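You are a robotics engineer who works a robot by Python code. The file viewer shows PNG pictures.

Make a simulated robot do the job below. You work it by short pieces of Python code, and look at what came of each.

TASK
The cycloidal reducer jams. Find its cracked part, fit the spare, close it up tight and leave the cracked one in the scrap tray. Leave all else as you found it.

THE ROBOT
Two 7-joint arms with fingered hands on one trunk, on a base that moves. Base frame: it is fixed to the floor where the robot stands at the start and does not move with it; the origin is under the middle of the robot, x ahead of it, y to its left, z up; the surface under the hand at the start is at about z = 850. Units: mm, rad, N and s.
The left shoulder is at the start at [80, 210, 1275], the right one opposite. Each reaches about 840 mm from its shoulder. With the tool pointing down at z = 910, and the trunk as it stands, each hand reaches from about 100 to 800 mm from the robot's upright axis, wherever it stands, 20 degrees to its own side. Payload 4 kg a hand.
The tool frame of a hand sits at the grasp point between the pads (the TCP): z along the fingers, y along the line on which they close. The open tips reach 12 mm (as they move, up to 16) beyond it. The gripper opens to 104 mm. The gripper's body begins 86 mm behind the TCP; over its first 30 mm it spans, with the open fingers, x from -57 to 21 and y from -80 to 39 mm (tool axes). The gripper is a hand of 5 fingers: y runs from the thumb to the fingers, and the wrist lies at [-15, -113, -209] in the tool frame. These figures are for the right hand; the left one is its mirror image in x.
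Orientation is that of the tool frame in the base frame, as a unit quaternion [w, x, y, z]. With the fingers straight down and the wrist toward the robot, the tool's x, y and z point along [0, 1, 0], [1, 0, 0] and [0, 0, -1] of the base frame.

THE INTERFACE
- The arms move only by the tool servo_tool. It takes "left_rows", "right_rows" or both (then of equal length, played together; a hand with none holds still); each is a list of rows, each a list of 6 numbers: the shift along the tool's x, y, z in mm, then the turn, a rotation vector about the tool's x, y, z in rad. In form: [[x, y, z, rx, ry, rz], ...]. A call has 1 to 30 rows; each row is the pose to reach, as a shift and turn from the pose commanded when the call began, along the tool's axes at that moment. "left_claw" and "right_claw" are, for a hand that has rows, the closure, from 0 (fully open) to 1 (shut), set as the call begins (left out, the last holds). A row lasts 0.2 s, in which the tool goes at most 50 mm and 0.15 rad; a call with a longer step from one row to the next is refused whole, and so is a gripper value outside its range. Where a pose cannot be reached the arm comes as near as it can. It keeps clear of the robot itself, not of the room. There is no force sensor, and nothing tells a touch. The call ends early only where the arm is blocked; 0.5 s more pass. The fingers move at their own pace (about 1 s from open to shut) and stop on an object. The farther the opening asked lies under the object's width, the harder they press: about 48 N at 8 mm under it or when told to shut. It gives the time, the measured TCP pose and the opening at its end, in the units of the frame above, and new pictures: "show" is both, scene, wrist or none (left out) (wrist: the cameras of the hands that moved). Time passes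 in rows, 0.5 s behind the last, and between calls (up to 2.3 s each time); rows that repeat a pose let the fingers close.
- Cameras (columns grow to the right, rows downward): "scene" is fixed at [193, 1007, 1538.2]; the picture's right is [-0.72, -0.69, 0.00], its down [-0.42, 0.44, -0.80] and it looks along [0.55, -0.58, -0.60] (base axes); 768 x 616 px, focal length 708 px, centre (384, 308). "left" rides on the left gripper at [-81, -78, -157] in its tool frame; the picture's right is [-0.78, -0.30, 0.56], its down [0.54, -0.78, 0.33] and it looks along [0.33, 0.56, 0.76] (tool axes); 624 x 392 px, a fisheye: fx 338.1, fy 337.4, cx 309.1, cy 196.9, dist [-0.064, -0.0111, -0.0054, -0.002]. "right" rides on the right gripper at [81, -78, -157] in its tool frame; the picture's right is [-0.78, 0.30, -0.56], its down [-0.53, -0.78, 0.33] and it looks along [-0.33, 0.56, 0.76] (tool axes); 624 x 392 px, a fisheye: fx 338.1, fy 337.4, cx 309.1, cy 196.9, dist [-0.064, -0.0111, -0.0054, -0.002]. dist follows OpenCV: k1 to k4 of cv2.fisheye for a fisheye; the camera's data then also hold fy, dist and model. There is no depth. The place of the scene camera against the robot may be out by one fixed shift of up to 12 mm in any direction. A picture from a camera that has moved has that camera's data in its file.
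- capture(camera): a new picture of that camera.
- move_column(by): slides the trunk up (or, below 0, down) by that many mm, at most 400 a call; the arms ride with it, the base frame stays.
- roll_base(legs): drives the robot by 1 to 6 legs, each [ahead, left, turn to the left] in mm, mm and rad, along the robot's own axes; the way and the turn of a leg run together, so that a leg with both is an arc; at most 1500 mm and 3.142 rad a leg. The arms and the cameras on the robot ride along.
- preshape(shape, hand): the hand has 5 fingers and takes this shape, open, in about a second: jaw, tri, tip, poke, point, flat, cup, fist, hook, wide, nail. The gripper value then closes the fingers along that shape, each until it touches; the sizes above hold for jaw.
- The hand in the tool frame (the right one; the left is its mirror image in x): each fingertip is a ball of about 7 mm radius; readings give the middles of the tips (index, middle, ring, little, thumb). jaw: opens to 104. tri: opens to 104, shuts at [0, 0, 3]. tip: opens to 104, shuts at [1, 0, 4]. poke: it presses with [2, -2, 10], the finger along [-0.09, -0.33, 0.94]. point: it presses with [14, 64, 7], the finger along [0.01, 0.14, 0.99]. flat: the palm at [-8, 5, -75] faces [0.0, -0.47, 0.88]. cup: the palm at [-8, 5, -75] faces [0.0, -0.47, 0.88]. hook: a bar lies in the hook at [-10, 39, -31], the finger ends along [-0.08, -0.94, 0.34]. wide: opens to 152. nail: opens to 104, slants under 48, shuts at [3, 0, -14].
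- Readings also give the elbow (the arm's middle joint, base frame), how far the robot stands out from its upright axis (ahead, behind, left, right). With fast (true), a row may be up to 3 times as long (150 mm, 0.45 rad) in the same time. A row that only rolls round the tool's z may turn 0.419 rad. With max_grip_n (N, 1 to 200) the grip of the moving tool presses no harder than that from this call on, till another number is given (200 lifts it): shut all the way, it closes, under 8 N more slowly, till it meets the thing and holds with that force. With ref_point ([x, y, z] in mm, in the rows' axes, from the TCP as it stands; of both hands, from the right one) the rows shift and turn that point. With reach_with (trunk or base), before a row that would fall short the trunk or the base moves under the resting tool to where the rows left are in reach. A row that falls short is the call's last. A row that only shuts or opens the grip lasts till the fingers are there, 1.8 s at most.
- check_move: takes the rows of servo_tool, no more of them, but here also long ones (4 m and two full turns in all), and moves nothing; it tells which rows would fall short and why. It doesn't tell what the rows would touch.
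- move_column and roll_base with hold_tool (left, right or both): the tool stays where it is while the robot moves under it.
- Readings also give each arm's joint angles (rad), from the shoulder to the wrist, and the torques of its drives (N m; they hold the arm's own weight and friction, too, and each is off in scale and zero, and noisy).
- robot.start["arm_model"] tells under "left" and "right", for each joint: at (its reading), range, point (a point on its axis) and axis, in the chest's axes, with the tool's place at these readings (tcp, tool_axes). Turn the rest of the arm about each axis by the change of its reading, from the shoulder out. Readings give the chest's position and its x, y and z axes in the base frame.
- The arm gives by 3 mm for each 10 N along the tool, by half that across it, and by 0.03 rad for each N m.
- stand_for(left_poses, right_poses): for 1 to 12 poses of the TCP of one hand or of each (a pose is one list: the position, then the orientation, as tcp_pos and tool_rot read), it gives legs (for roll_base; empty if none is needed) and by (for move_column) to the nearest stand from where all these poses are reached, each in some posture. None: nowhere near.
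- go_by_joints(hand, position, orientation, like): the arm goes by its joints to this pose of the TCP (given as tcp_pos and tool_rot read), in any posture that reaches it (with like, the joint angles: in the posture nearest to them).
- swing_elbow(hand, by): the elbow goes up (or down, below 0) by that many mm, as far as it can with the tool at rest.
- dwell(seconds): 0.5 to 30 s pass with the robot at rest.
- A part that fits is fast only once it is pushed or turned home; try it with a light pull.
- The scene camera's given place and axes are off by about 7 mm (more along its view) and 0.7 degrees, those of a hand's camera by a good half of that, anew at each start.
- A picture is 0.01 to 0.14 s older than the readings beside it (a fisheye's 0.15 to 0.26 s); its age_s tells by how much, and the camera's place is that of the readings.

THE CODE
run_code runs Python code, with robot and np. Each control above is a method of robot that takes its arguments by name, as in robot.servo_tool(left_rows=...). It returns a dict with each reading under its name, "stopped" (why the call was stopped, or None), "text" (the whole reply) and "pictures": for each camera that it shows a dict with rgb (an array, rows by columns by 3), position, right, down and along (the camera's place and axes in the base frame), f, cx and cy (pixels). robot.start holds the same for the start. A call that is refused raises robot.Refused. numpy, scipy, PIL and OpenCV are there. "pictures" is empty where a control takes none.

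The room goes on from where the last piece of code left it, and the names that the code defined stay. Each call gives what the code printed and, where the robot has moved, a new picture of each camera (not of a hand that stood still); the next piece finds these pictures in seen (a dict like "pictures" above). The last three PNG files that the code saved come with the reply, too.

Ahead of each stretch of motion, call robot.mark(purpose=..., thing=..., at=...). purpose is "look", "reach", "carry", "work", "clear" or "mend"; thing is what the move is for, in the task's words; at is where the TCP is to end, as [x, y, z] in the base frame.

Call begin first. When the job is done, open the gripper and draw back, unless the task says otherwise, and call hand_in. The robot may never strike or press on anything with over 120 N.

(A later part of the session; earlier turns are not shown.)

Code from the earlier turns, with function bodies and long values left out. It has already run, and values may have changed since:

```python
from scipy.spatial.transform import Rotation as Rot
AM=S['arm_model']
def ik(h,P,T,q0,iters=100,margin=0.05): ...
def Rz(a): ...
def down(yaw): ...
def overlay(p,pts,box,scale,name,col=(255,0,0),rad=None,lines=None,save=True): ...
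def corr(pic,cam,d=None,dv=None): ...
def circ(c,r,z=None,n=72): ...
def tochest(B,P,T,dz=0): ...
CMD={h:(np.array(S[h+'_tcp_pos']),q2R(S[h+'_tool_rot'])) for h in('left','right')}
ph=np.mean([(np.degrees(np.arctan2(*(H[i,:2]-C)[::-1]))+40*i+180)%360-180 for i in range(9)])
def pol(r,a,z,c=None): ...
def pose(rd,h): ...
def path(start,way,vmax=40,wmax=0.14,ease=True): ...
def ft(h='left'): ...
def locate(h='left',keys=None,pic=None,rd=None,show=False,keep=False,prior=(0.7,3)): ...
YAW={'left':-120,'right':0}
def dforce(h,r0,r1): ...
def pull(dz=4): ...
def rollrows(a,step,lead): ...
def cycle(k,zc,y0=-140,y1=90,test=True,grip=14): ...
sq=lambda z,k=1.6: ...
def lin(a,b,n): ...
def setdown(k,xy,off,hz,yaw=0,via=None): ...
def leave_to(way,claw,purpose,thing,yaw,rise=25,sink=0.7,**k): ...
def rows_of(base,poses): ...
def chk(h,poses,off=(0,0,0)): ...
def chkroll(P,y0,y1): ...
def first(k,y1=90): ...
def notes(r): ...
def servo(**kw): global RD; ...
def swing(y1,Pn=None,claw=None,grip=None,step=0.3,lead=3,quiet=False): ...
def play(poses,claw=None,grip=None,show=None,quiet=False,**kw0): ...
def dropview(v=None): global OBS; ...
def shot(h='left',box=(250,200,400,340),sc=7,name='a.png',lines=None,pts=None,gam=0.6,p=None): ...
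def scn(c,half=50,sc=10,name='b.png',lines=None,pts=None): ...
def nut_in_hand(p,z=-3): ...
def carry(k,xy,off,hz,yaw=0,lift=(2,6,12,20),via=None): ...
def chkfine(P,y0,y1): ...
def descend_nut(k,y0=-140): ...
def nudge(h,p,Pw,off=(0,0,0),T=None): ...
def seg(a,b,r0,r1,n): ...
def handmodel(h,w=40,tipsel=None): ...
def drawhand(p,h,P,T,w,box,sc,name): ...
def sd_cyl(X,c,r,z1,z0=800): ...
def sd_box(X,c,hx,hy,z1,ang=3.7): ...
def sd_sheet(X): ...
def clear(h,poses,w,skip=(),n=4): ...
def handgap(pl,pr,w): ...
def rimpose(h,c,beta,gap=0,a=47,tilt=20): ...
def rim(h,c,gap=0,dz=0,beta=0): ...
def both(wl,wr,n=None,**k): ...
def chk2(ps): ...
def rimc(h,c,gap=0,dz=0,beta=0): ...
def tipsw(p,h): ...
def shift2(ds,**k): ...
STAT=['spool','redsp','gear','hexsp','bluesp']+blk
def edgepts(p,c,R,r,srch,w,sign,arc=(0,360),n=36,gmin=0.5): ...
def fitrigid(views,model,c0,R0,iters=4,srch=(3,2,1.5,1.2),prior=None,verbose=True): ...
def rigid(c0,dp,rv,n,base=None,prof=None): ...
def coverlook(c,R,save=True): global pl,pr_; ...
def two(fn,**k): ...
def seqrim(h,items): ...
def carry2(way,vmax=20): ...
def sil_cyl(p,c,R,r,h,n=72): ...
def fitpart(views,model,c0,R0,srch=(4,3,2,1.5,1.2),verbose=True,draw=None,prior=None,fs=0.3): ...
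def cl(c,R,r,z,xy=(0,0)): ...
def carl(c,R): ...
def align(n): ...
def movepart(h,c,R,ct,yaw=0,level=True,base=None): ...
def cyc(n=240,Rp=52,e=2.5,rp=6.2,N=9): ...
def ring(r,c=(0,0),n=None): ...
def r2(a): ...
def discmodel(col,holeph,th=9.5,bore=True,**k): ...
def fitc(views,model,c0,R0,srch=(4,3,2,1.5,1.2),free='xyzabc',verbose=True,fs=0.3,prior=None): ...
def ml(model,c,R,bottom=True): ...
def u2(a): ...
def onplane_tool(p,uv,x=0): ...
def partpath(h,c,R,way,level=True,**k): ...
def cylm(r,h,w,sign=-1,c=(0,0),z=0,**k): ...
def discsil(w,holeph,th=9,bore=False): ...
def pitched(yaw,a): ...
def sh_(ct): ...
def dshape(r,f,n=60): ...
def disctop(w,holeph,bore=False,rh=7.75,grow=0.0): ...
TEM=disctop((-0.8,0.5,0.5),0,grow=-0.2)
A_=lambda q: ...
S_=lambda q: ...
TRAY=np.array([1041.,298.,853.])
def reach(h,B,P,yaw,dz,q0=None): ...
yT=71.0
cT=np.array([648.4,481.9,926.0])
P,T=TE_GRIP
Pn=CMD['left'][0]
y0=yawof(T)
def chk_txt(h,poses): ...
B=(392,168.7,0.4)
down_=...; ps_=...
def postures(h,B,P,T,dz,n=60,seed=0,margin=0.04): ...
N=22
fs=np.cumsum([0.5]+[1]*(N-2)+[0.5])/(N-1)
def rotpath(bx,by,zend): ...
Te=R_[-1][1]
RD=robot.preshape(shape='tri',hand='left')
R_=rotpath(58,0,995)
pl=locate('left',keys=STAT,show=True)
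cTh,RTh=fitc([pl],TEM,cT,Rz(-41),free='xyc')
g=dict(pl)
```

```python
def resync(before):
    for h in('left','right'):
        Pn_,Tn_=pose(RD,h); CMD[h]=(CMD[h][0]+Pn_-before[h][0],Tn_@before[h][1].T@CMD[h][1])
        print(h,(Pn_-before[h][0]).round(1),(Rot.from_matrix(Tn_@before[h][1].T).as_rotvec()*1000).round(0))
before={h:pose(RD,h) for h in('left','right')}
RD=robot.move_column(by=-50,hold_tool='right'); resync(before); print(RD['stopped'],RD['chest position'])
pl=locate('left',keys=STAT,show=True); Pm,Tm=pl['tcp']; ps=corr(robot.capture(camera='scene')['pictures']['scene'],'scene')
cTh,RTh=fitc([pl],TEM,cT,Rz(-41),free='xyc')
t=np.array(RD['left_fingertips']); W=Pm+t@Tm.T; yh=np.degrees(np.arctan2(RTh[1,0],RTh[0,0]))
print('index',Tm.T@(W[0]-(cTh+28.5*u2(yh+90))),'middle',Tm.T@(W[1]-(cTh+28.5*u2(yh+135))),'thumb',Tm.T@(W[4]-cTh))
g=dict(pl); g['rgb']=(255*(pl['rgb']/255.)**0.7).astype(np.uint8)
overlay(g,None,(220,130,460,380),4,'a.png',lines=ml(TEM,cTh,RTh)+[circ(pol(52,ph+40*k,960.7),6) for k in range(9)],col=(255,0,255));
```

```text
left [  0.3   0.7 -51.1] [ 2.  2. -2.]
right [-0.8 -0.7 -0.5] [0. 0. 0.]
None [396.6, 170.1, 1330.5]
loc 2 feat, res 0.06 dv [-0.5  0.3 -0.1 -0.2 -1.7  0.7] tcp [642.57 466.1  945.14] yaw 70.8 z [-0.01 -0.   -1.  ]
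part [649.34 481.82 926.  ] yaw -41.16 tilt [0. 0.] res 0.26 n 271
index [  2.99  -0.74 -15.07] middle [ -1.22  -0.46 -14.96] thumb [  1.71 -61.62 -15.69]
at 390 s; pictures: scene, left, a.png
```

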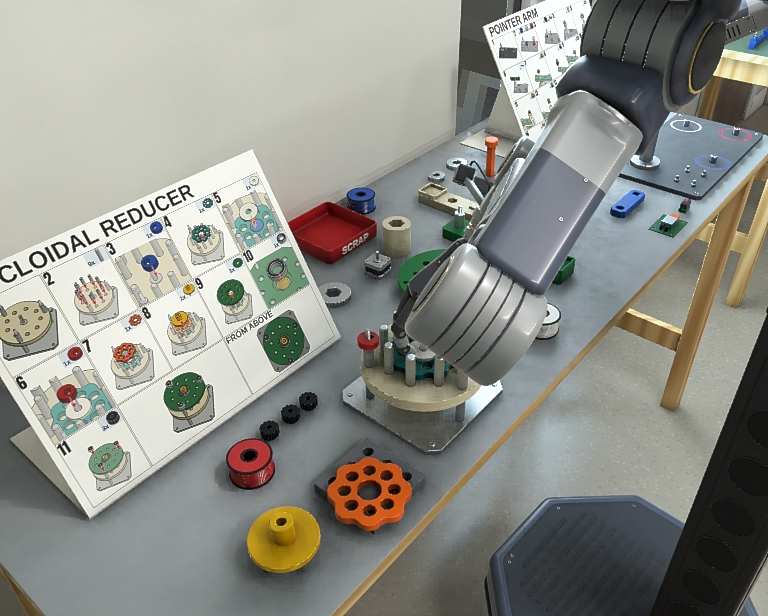

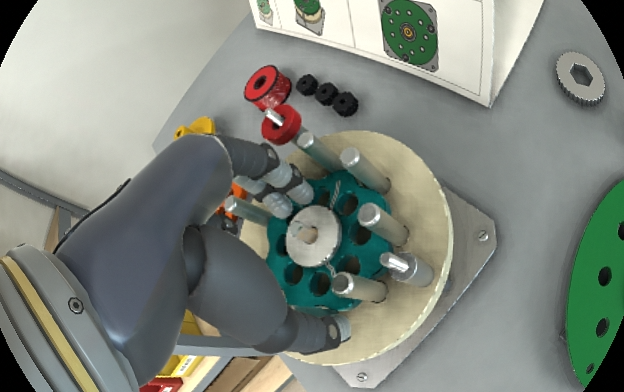

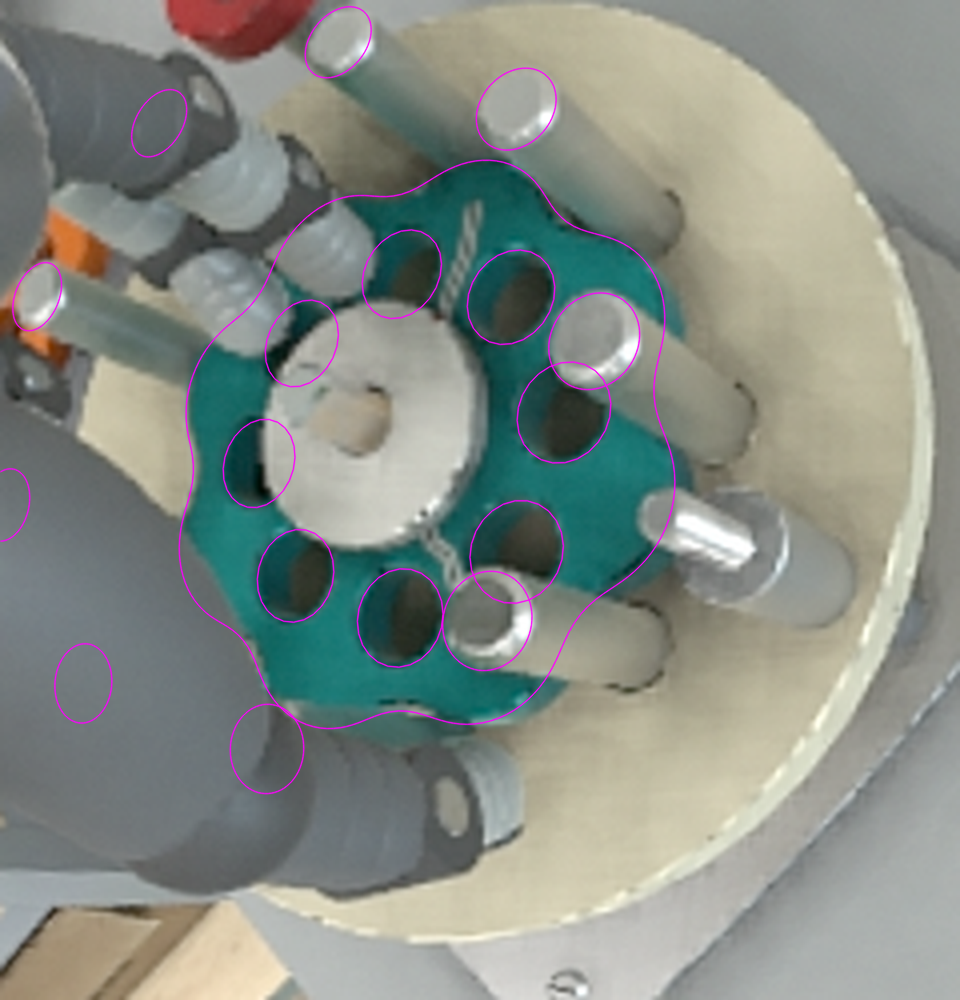

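```python
r0=dict(RD); P,T=CMD['left']; Tn=T@Rot.from_rotvec([np.radians(0.8),0,0]).as_matrix()
print('fingers dz',(Tn@[0,43,0])[2]-(T@[0,43,0])[2])
Pn=P+Tm@[-0.5,1.2,0]+[0,0,-17.0]
play({'left':[(Pn+[0,0,11],Tn),(Pn+[0,0,6],Tn),(Pn+[0,0,2.5],Tn),(Pn,Tn),(Pn,Tn)]})
print(dforce('left',r0,RD)); ft('left')
pl=locate('left',keys=STAT,show=True); Pm,Tm=pl['tcp']
cTh,RTh=fitc([pl],TEM,cT-[0,0,0.7],Rz(-41),free='xyc')
t=np.array(RD['left_fingertips']); W=Pm+t@Tm.T; yh=np.degrees(np.arctan2(RTh[1,0],RTh[0,0]))
print('index',Tm.T@(W[0]-(cTh+28.5*u2(yh+90))),'middle',Tm.T@(W[1]-(cTh+28.5*u2(yh+135))),'thumb',Tm.T@(W[4]-cTh),W[[0,1,4],2])
g=dict(pl); g['rgb']=(255*(pl['rgb']/255.)**0.6).astype(np.uint8)
overlay(g,None,(220,130,460,380),4,'a.png');
```

```text
fingers dz -0.6003640294894093
t391.7 left tcp[643.7 465.4 931. ] yaw70.9 err[-0.99 -3.07  4.11] rot(mrad)[ 1.  2. -0.] w70.7 elbow[ 463.  632. 1171.] stopped:None
[ 0.5   0.77 -3.93]
[[-8.8, 42.1, 4.3], [8.6, 42.9, 4.1], [24.8, -6.7, -55.4], [35.8, -7.2, -61.1], [0.4, -44.5, 3.4]] q [1.567, 0.955, -2.506, 2.241, 0.045, -1.847, 2.285] tau [-0.29, 8.86, 1.47, 3.82, -0.51, -0.33, -0.03]
loc 2 feat, res 0.11 dv [-0.1  0.6  0.2  0.8 -0.7 -1.5] tcp [643.96 465.91 930.8 ] yaw 71.0 z [-0.01 -0.01 -1.  ]
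part [649.21 483.14 925.3 ] yaw -41.46 tilt [0. 0.] res 0.23 n 229
index [ 1.46 -2.32 -0.49] middle [-2.95 -1.5  -0.85] thumb [ -0.21 -62.58  -1.84] [925.83 926.15 928.04]
at 392 s; pictures: scene, left, a.png
```

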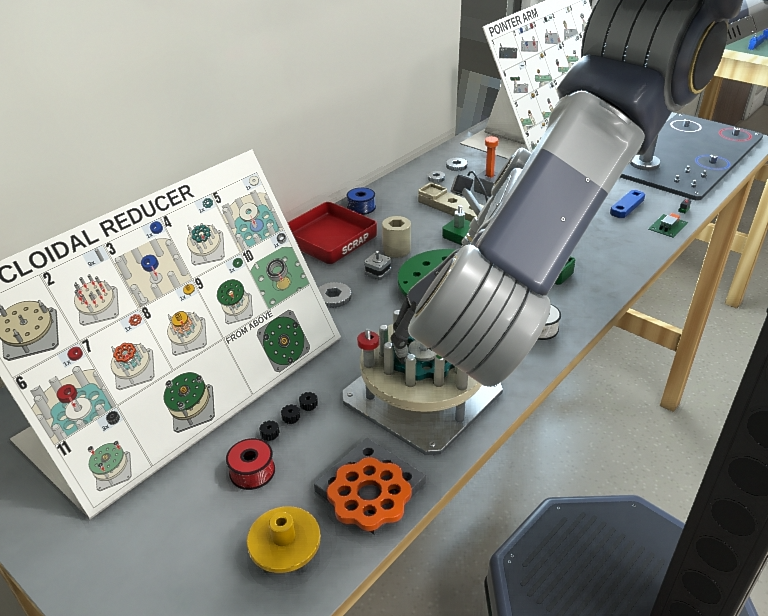

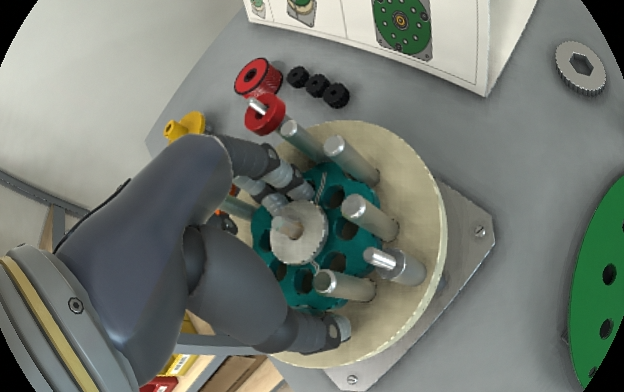

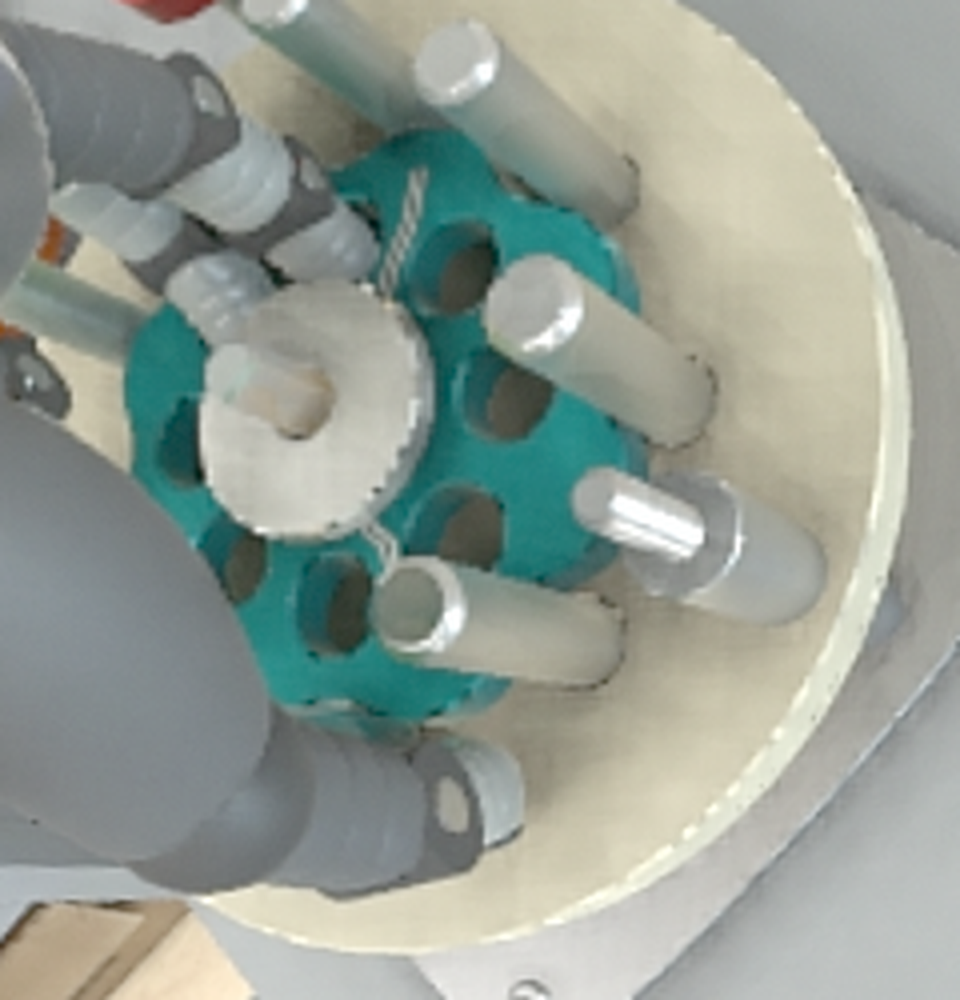

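```python
fitc([pl],TEM,cT-[0,0,0.7],Rz(-41),free='xyabc')
r1=dict(RD); P,T=CMD['left']
Pn=P+Tm@[0.6,2.6,0]+[0,0,0.6]
play({'left':[(Pn+[0,0,1],T),(Pn,T),(Pn,T)]})
print(dforce('left',r0,RD)); ft('left')
pl=locate('left',keys=STAT,show=True); Pm,Tm=pl['tcp']
cTh,RTh=fitc([pl],TEM,cT-[0,0,0.7],Rz(-41),free='xyabc')
t=np.array(RD['left_fingertips']); W=Pm+t@Tm.T; yh=np.degrees(np.arctan2(RTh[1,0],RTh[0,0]))
print('index',Tm.T@(W[0]-(cTh+28.5*u2(yh+90))),'middle',Tm.T@(W[1]-(cTh+28.5*u2(yh+135))),'thumb',Tm.T@(W[4]-cTh),W[[0,1,4],2])
g=dict(pl); g['rgb']=(255*(pl['rgb']/255.)**0.6).astype(np.uint8)
overlay(g,None,(220,130,460,380),4,'a.png');
```

```text
part [649.23 483.16 925.3 ] yaw -41.19 tilt [0.66 0.47] res 0.23 n 229
t392.5 left tcp[642.4 466.8 930.7] yaw71.0 err[-2.57 -4.32  3.24] rot(mrad)[-1.  0.  2.] w69.8 elbow[ 459.  636. 1174.] stopped:None
[ 1.36  3.07 -3.77]
[[-8.8, 42.1, 4.3], [9.3, 41.9, 3.9], [24.8, -6.7, -55.4], [35.8, -7.2, -61.1], [0.4, -44.5, 3.4]] q [1.574, 0.962, -2.505, 2.243, 0.052, -1.836, 2.279] tau [0.45, 10.84, 1.42, 3.42, -0.93, -0.62, 0.1]
loc 3 feat, res 0.05 dv [-0.6  0.2  0.3  0.8 -0.2  2.8] tcp [643.02 466.84 930.42] yaw 70.8 z [-0.01 -0.01 -1.  ]
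part [648.18 482.75 925.3 ] yaw -41.74 tilt [0.11 0.41] res 0.22 n 219
index [ 1.83 -1.01 -0.08] middle [-1.89 -1.24 -0.59] thumb [  0.09 -61.3   -1.46] [925.4  925.9  927.73]
at 393 s; pictures: scene, a.png
```

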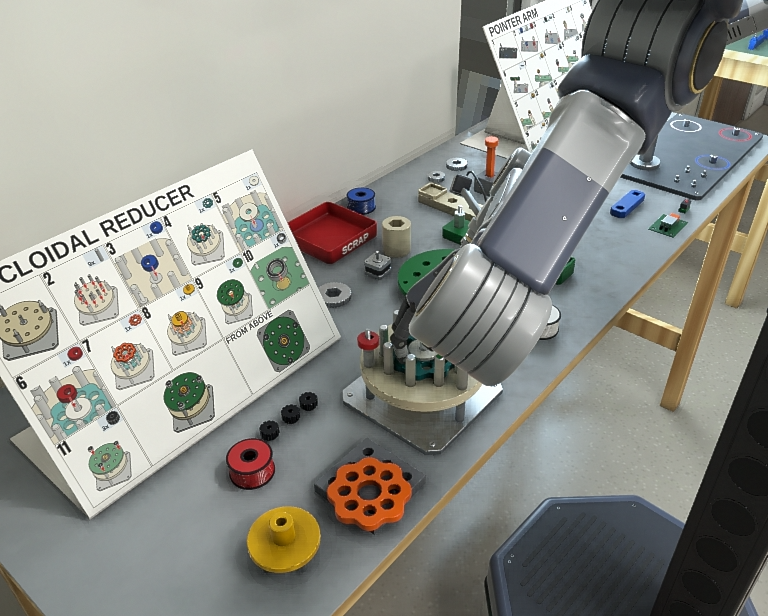

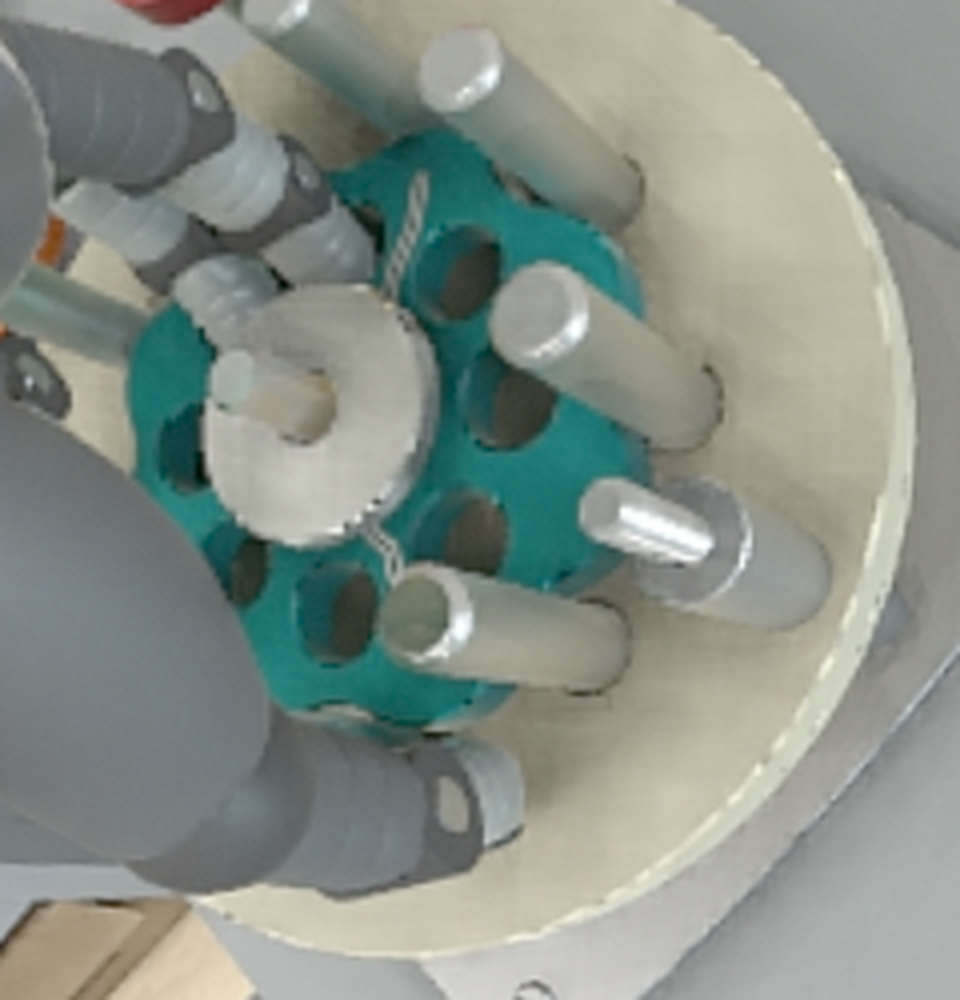

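```python
P,T=CMD['left']
Pn=P+Tm@[0,-5.6,0]+[0,0,-0.3]
play({'left':[(P+(Pn-P)*0.6+[0,0,1.5],T),(Pn+[0,0,0.8],T),(Pn,T),(Pn,T)]})
print(dforce('left',r0,RD)); ft('left')
pl=locate('left',keys=STAT,show=True); Pm,Tm=pl['tcp']
cTh,RTh=fitc([pl],TEM,cT-[0,0,0.7],Rz(-41),free='xyabc')
t=np.array(RD['left_fingertips']); W=Pm+t@Tm.T; yh=np.degrees(np.arctan2(RTh[1,0],RTh[0,0]))
print('index',Tm.T@(W[0]-(cTh+28.5*u2(yh+90))),'middle',Tm.T@(W[1]-(cTh+28.5*u2(yh+135))),'thumb',Tm.T@(W[4]-cTh),W[[0,1,4],2])
g=dict(pl); g['rgb']=(255*(pl['rgb']/255.)**0.6).astype(np.uint8)
overlay(g,None,(220,130,460,380),4,'a.png');
```

```text
t393.7 left tcp[641.5 464.5 929.3] yaw71.0 err[-1.64 -1.33  2.05] rot(mrad)[-3.  3.  2.] w72.0 elbow[ 461.  636. 1170.] stopped:None
[-0.24 -0.05 -2.23]
[[-8.6, 43.9, 3.7], [9.4, 43.8, 3.9], [24.8, -6.7, -55.4], [35.8, -7.2, -61.1], [0.4, -44.5, 3.4]] q [1.569, 0.951, -2.517, 2.243, 0.042, -1.848, 2.29] tau [0.21, 8.96, 1.36, 4.49, -0.44, -0.33, -0.01]
loc 2 feat, res 0.07 dv [-0.3  0.2  0.  -0.5  0.4  2.2] tcp [641.81 464.57 929.28] yaw 70.9 z [-0.01 -0.01 -1.  ]
part [648.63 483.32 925.3 ] yaw -40.92 tilt [-0.11  0.48] res 0.21 n 238
index [ 2.3  -2.57  0.59] middle [-1.51 -2.4   0.62] thumb [  0.73 -64.51  -0.24] [924.77 924.71 926.64]
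at 394 s; pictures: scene, a.png
```

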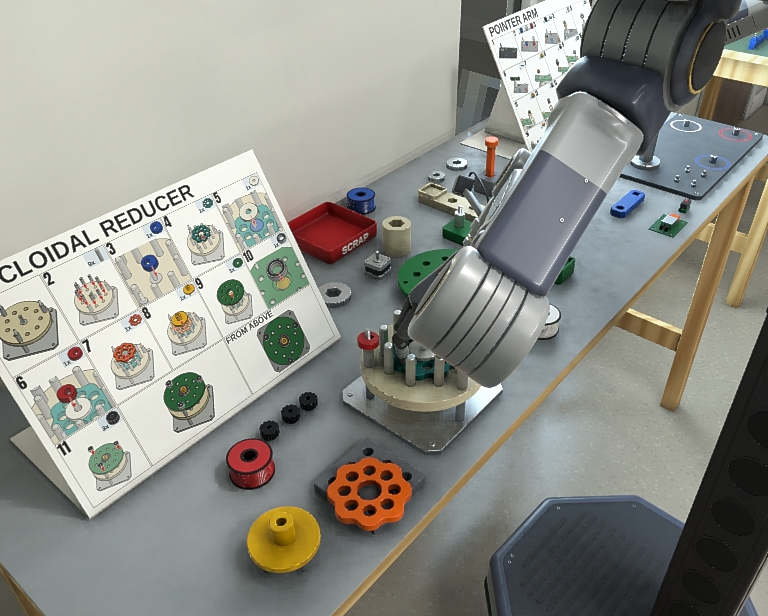

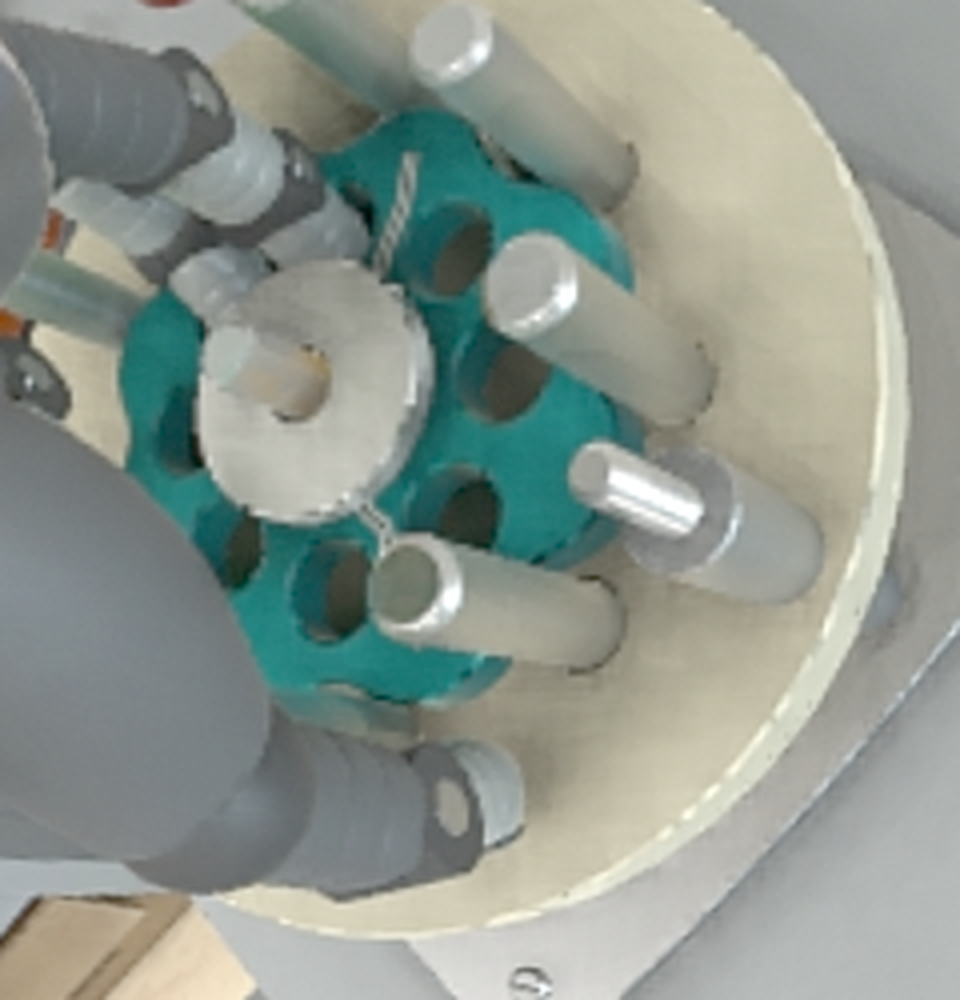

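```python
P,T=CMD['left']
Pn=P+Tm@[-0.3,4.8,0]
play({'left':[(P+(Pn-P)*0.5,T),(Pn,T),(Pn,T),(Pn,T),(Pn,T),(Pn,T)]},claw=1.0,grip=7)
print(dforce('left',r0,RD)); ft('left')
pl=locate('left',keys=STAT,show=True); Pm,Tm=pl['tcp']
cTh,RTh=fitc([pl],TEM,cT-[0,0,0.7],Rz(-41),free='xyabc')
t=np.array(RD['left_fingertips']); W=Pm+t@Tm.T; yh=np.degrees(np.arctan2(RTh[1,0],RTh[0,0]))
print('index',Tm.T@(W[0]-(cTh+28.5*u2(yh+90))),'middle',Tm.T@(W[1]-(cTh+28.5*u2(yh+135))),'thumb',Tm.T@(W[4]-cTh),W[[0,1,4],2])
g=dict(pl); g['rgb']=(255*(pl['rgb']/255.)**0.6).astype(np.uint8)
overlay(g,None,(220,130,460,380),4,'a.png');
```

```text
t395.4 left tcp[644.8 469.2 929.8] yaw70.9 err[-0.19 -1.07  2.63] rot(mrad)[-7.  1. -0.] w56.1 elbow[ 456.  637. 1171.] stopped:None
[ 0.05  0.31 -2.67]
[[-8.4, 36.6, 3.4], [9.4, 35.6, 4.3], [25.2, -6.7, -62.2], [35.4, -8.1, -69.1], [-0.3, -34.5, 3.4]] q [1.58, 0.967, -2.501, 2.241, 0.058, -1.826, 2.274] tau [-0.18, 9.44, 1.12, 4.32, -0.51, -0.34, 0.03]
loc 2 feat, res 0.06 dv [ 0.4 -0.3  0.4  1.   1.8  0.1] tcp [644.35 469.04 929.39] yaw 70.9 z [-0.01 -0.02 -1.  ]
part [648.85 483.17 925.3 ] yaw -41.39 tilt [0.48 0.67] res 0.19 n 190
index [ 2.05 -4.68  0.29] middle [-1.96 -5.6   1.04] thumb [ -0.65 -49.42  -0.37] [925.13 924.37 926.75]
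at 395 s; pictures: scene, left, a.png
```

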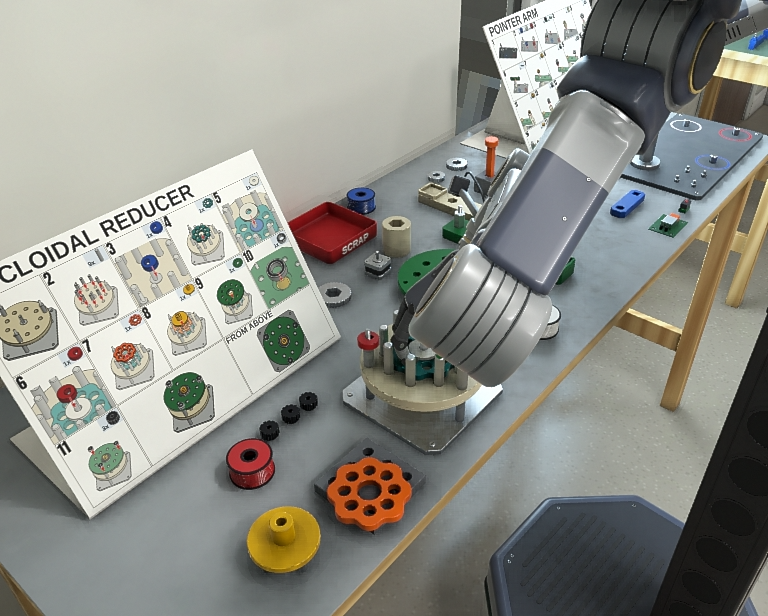

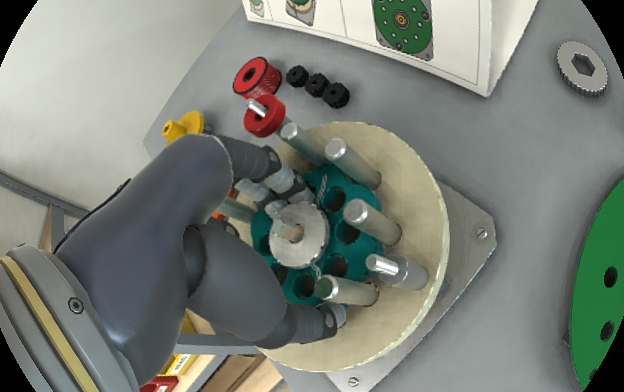

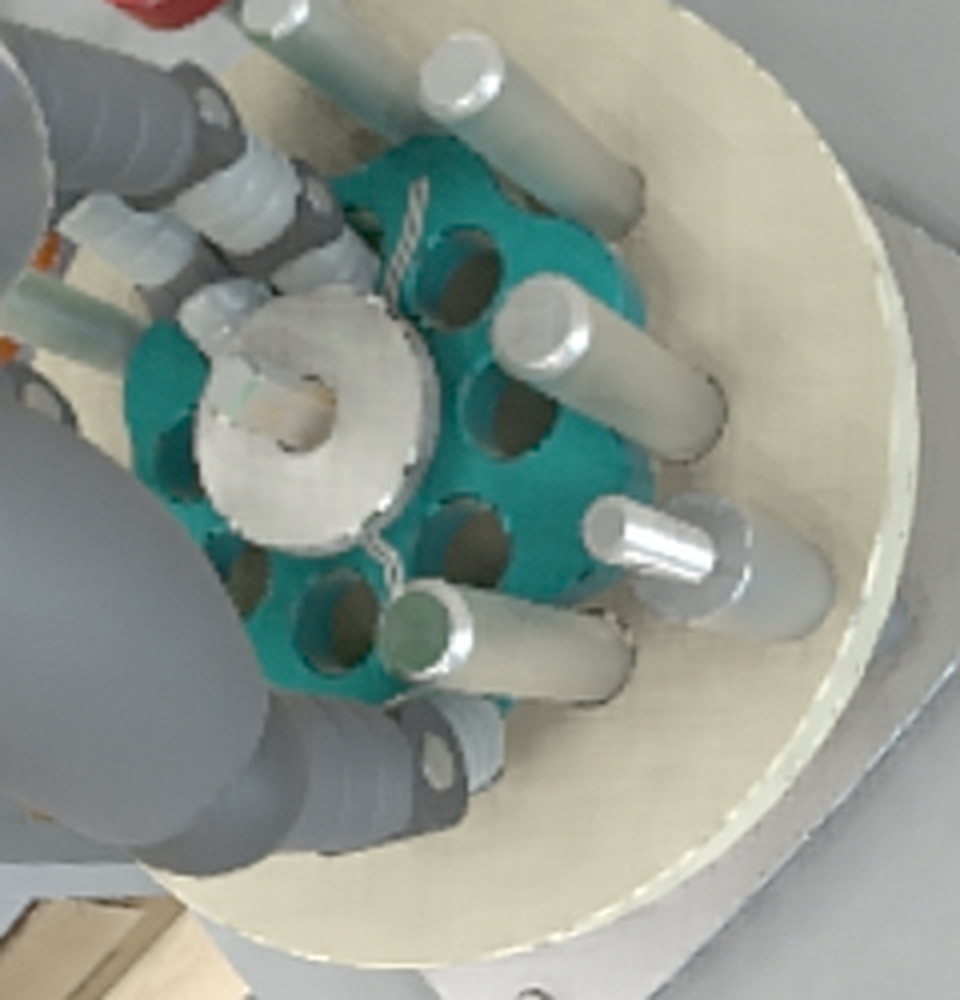

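```python
TE_IN=Tm.T@(cTh-Pm); print(TE_IN); TE_GRIP=(CMD['left'][0].copy(),CMD['left'][1].copy())
r0=dict(RD); P,T=CMD['left']
robot.mark(purpose='carry',thing='cracked teal disc',at=[1025,286,866])
d=np.array([-0.3,-0.6,0])
play({'left':[(P+d+[0,0,3],T),(P+d+[0,0,6.5],T),(P+d+[0,0,10.5],T),(P+d+[0,0,10.5],T)]})
print(dforce('left',r0,RD)); ft('left')
pl=locate('left',keys=STAT,show=True); Pm,Tm=pl['tcp']; ps=corr(robot.capture(camera='scene')['pictures']['scene'],'scene')
cT2,RT2=fitc([pl],TEM,Pm+Tm@TE_IN,Rz(-41.4)); print(Tm.T@(cT2-Pm))
g=dict(pl); g['rgb']=(255*(pl['rgb']/255.)**0.6).astype(np.uint8)
overlay(g,None,(220,130,460,380),4,'a.png',lines=ml(TEM,cT2,RT2),col=(255,0,255))
g=dict(ps); g['rgb']=(255*(ps['rgb']/255.)**0.65).astype(np.uint8)
overlay(g,None,(370,310,480,400),8,'s.png');
```

```text
[ 0.35 14.92  3.77]
t396.6 left tcp[644.  467.9 939.3] yaw70.9 err[-0.69 -1.77  1.63] rot(mrad)[-4.  5. -0.] w51.9 elbow[ 456.  637. 1171.] stopped:None
[-0.93 -3.02  4.11]
[[-9.1, 33.4, 3.8], [9.8, 34.8, 4.0], [24.8, -4.6, -66.3], [37.3, -5.5, -70.0], [0.2, -32.3, 3.4]] q [1.578, 0.967, -2.482, 2.271, 0.065, -1.861, 2.264] tau [-0.77, 7.58, 1.5, 5.79, -0.41, -0.19, -0.01]
loc 3 feat, res 0.4 dv [-0.1  0.5  0.5 -0.1 -0.4 -1. ] tcp [644.27 468.37 938.84] yaw 70.9 z [-0.01 -0.02 -1.  ]
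part [648.28 481.58 933.39] yaw -42.22 tilt [-2.9  -1.95] res 0.17 n 232
[ 0.48 13.89  5.18]
at 397 s; pictures: scene, left, a.png, s.png
```

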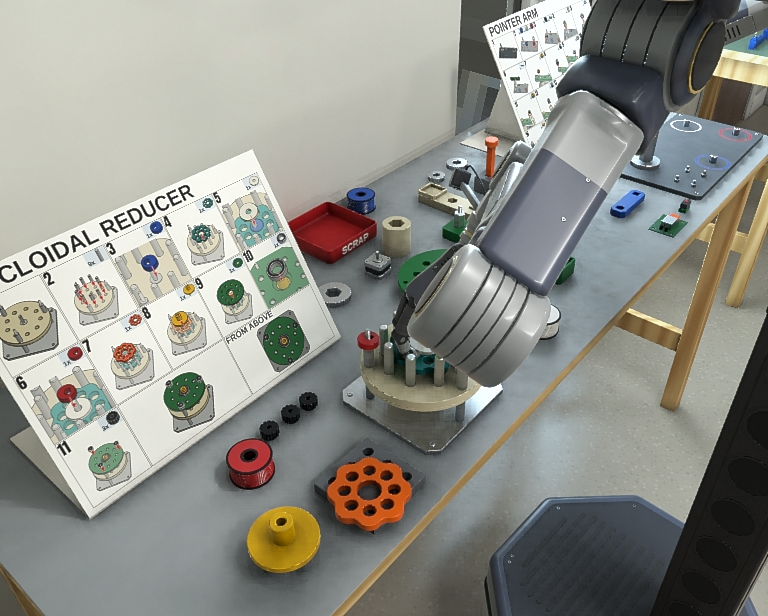

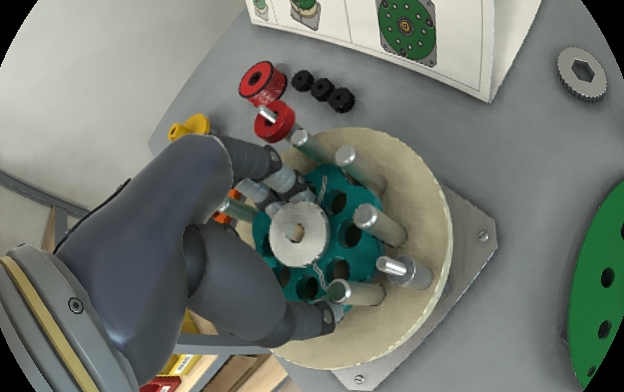

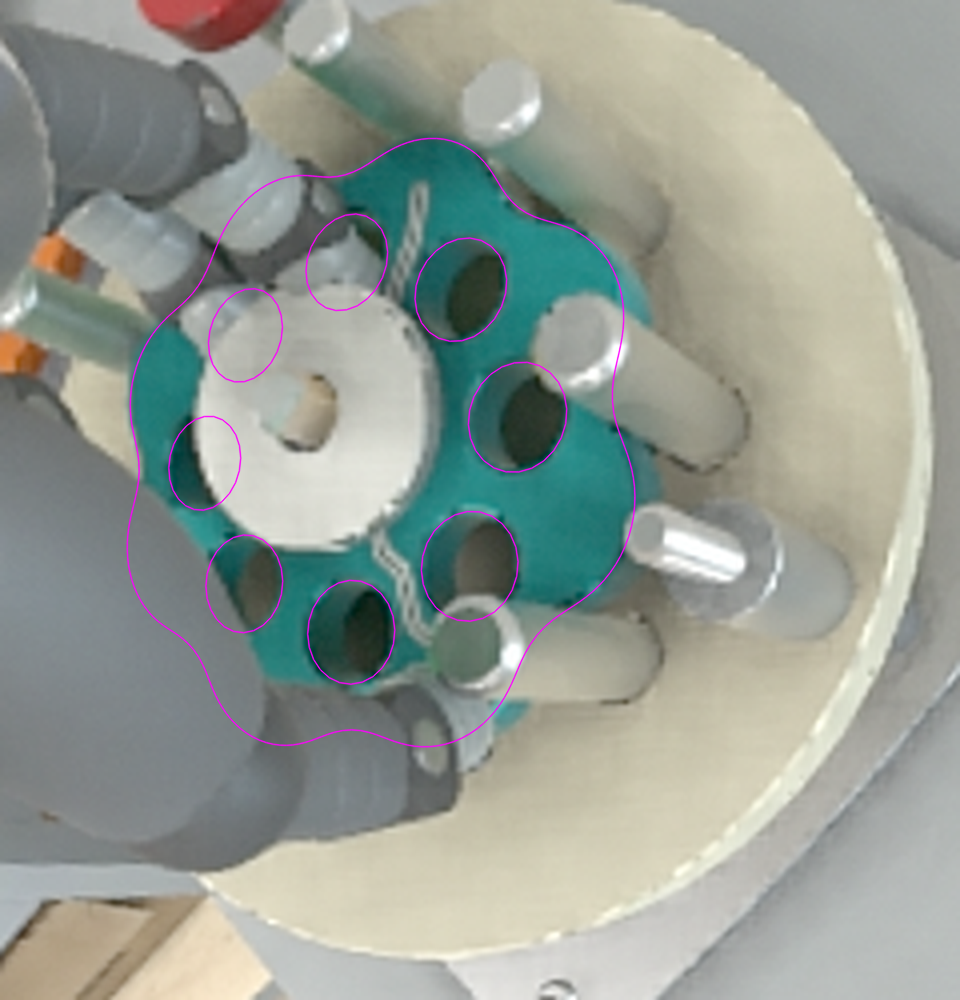

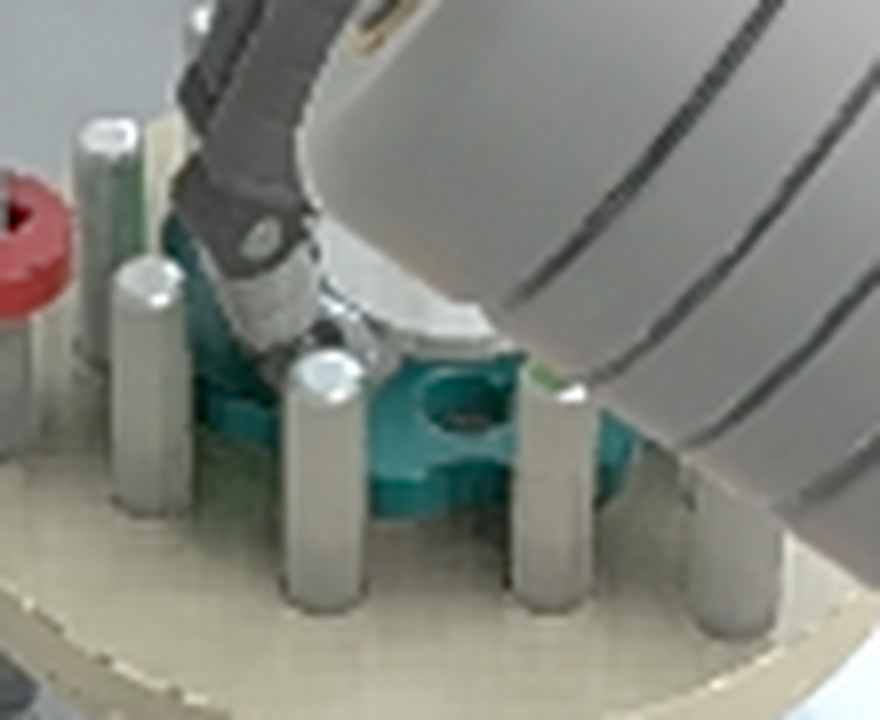

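```python
A=[movepart('left',cT2,RT2,(648.4,481.9,z),yaw=0.8) for z in (938,944,950,953)]
P,T=CMD['left']; A[0]=((A[0][0]*1+0),T@Rot.from_rotvec(Rot.from_matrix(T.T@A[0][1]).as_rotvec()*0.6).as_matrix())
play({'left':A+[A[-1]]})
ft('left')
pl=locate('left',keys=STAT,show=True); Pm,Tm=pl['tcp']; ps=corr(robot.capture(camera='scene')['pictures']['scene'],'scene')
cT3,RT3=fitc([pl],TEM,Pm+Tm@[0.48,13.9,5.2],Rz(-41.4)); print(Tm.T@(cT3-Pm),np.degrees(Tm.T@RT3[:,2]))
g=dict(pl); g['rgb']=(255*(pl['rgb']/255.)**0.6).astype(np.uint8)
overlay(g,None,(220,130,460,380),4,'a.png',lines=ml(TEM,cT3,RT3),col=(255,0,255))
g=dict(ps); g['rgb']=(255*(ps['rgb']/255.)**0.65).astype(np.uint8)
overlay(g,None,(370,300,480,390),8,'s.png');
```

```text
t397.9 left tcp[643.7 467.7 959. ] yaw71.8 err[-1.51 -2.4   1.14] rot(mrad)[-2.  3. -0.] w51.3 elbow[ 469.  644. 1185.] stopped:None
[[-9.1, 33.4, 3.8], [9.8, 34.8, 4.0], [24.8, -4.6, -66.3], [37.3, -5.5, -70.0], [0.2, -32.3, 3.4]] q [1.529, 1.014, -2.349, 2.32, 0.234, -1.906, 2.239] tau [0.2, 10.36, 1.72, 4.97, -0.54, -0.38, -0.01]
loc 3 feat, res 0.18 dv [-0.   0.2  0.4  0.2 -1.1 -1.4] tcp [643.78 467.9  958.63] yaw 71.8 z [-0.06 -0.05 -1.  ]
part [647.66 480.09 953.44] yaw -41.21 tilt [-0.37 -0.22] res 0.16 n 247
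[-0.07 13.11  4.33] [  2.75  -4.11 -57.08]
at 398 s; pictures: scene, left, a.png, s.png
```

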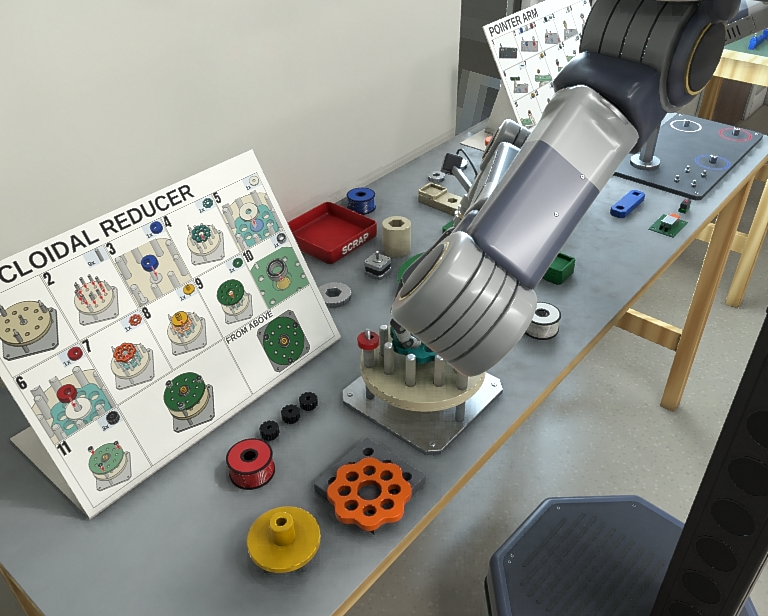

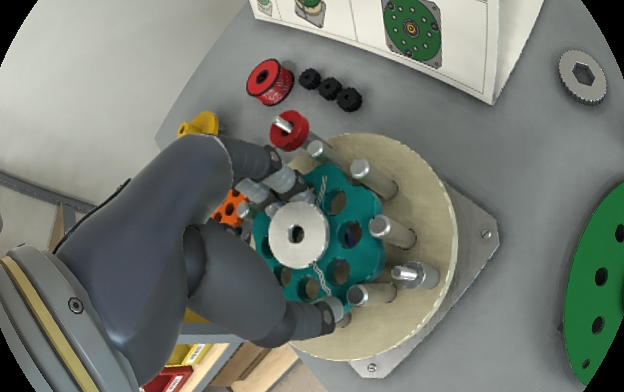

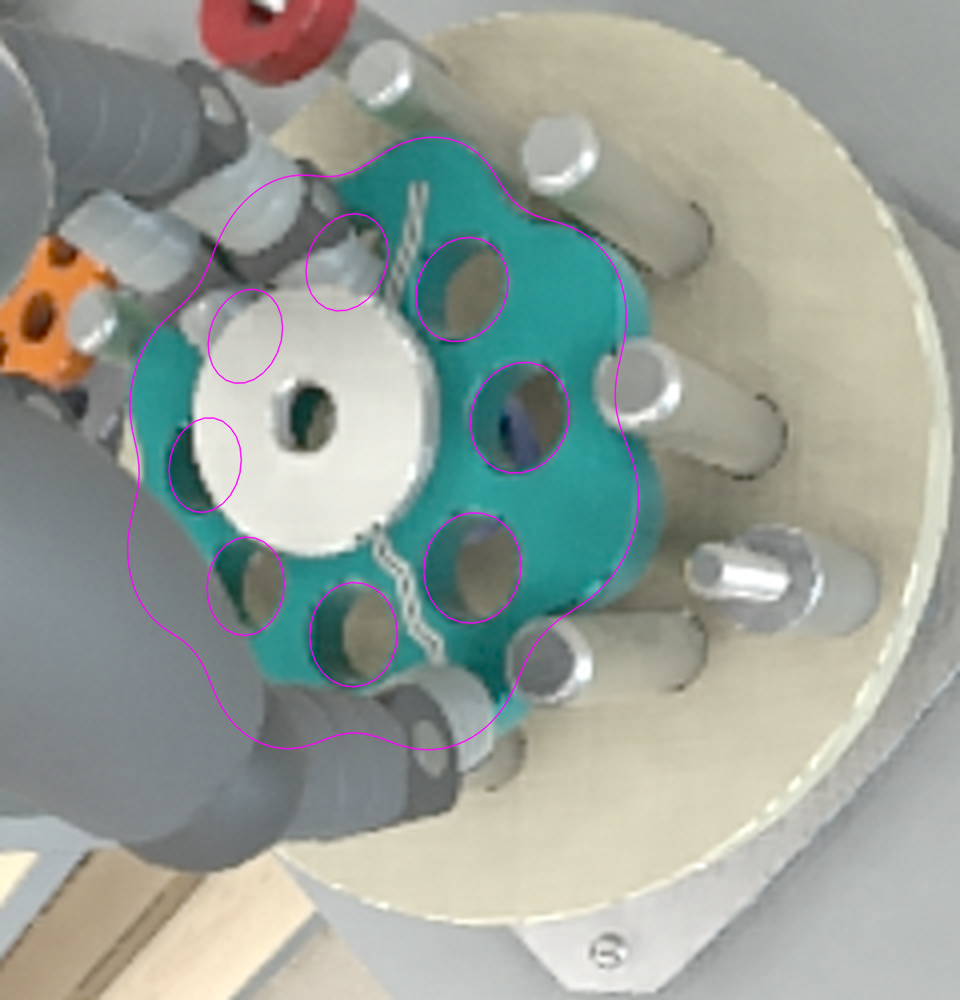

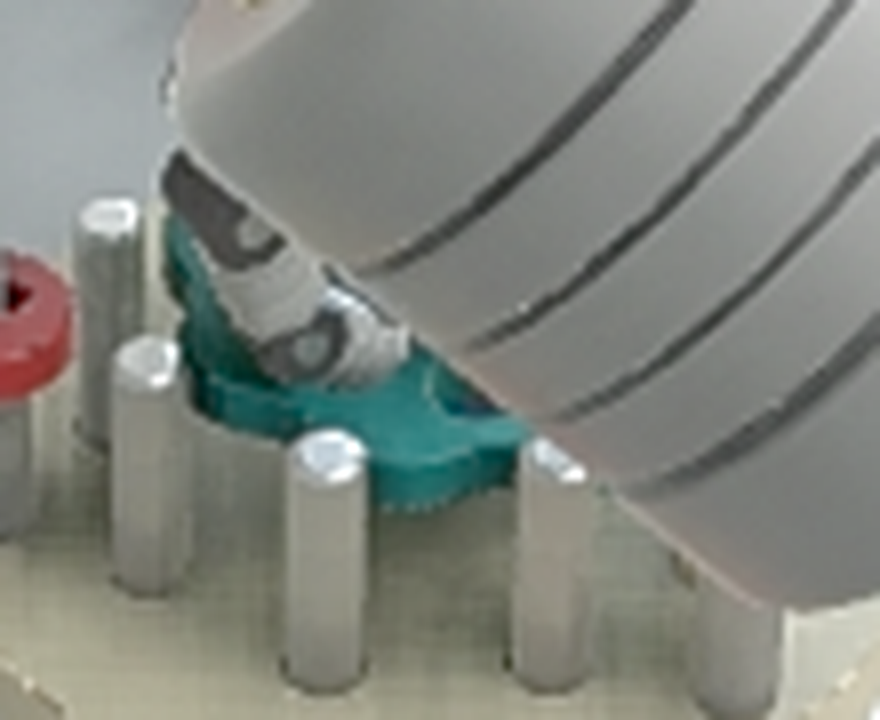

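```python
TE_IN=Tm.T@(cT3-Pm); TE_R=Tm.T@RT3
mp=lambda w,y: movepart('left',cT3,RT3,w,yaw=y)
A=[mp((648.2,481.2,z),0) for z in (958,965,973)]
Bp=path(A[-1],[mp((649,480,993),0),mp((675,455,998),-2),mp((750,395,995),-7),mp((870,342,980),-14),mp((1010,305,950),-22),mp((1039,297,925),-23),mp((1039,297,900),-23)],vmax=27,ease=True)
print(len(Bp),chk('left',A+Bp))
print(clear('left',A+Bp,56,skip=('nutA','nutB','nutC','cover','hub')))
print(chk('left',A+Bp[::2]+[mp((1041,298,862),-23)]))
```

```text
20 every row is in reach
[('pins', (2.2, [0.0, -36.0, 3.0])), ('postA', (21.5, [0.0, -36.0, 3.0])), ('postB', (23.0, [-2.0, 52.0, -29.0])), ('cream', (31.5, [-1.0, 35.0, 4.0]))]
every row is in reach
at 398 s; pictures: scene
```

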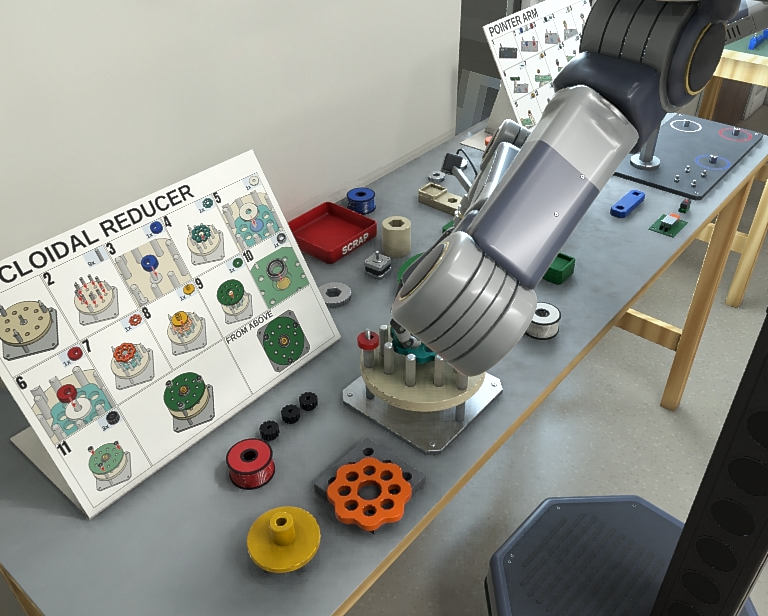

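```python
robot.mark(purpose='carry',thing='cracked teal disc',at=list(mp((1041,298,862),-23)[0]))
play({'left':A+Bp+[Bp[-1]]}); YAW['left']=48
ft('left')
pl=locate('left',keys=STAT,show=True); Pm,Tm=pl['tcp']; ps=corr(robot.capture(camera='scene')['pictures']['scene'],'scene')
cT4,RT4=fitc([pl],TEM,Pm+Tm@TE_IN,Tm@TE_R); print(Tm.T@(cT4-Pm))
def sq(c,half,yaw,z): return np.array([np.r_[np.array(c[:2])+r2(yaw)@np.array(q)*half,z] for q in((1,1),(1,-1),(-1,-1),(-1,1),(1,1))])
def dense(L,n=12): return np.vstack([np.linspace(L[i],L[i+1],n) for i in range(len(L)-1)])
g=dict(pl); g['rgb']=(255*(pl['rgb']/255.)**0.7).astype(np.uint8)
overlay(g,None,(200,110,480,392),3.6,'a.png',lines=ml(TEM,cT4,RT4)+[dense(sq(TRAY,63,3.5,878))],col=(0,255,0))
scn((1041,298,880),70,7,'s.png',lines=[dense(sq(TRAY,63,3.5,878))]+ml(TEM,cT4,RT4)[:1]);
```

```text
t403.1 left tcp[1031.2  286.6  905.2] yaw48.8 err[-1.67 -2.16  0.73] rot(mrad)[-3.  1.  1.] w51.1 elbow[ 756.  410. 1240.] stopped:None
[[-9.1, 33.4, 3.8], [8.4, 34.2, 3.6], [24.8, -4.6, -66.3], [37.3, -5.5, -70.0], [0.2, -32.3, 3.4]] q [0.024, 1.243, -1.789, 0.668, 0.92, -1.26, 1.731] tau [0.02, 24.42, 1.64, 0.72, -0.88, -0.08, 0.12]
loc 1 feat, res 0.13 dv [ 0.2  0.5 -0.5 -0.6  2.   1.6] tcp [1031.44  287.16  905.72] yaw 48.7 z [-0.08 -0.02 -1.  ]
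part [1039.78  295.52  901.65] yaw -64.38 tilt [-0.88  0.68] res 0.17 n 256
[-0.91 12.05  3.19]
at 403 s; pictures: scene, left, a.png, s.png
```

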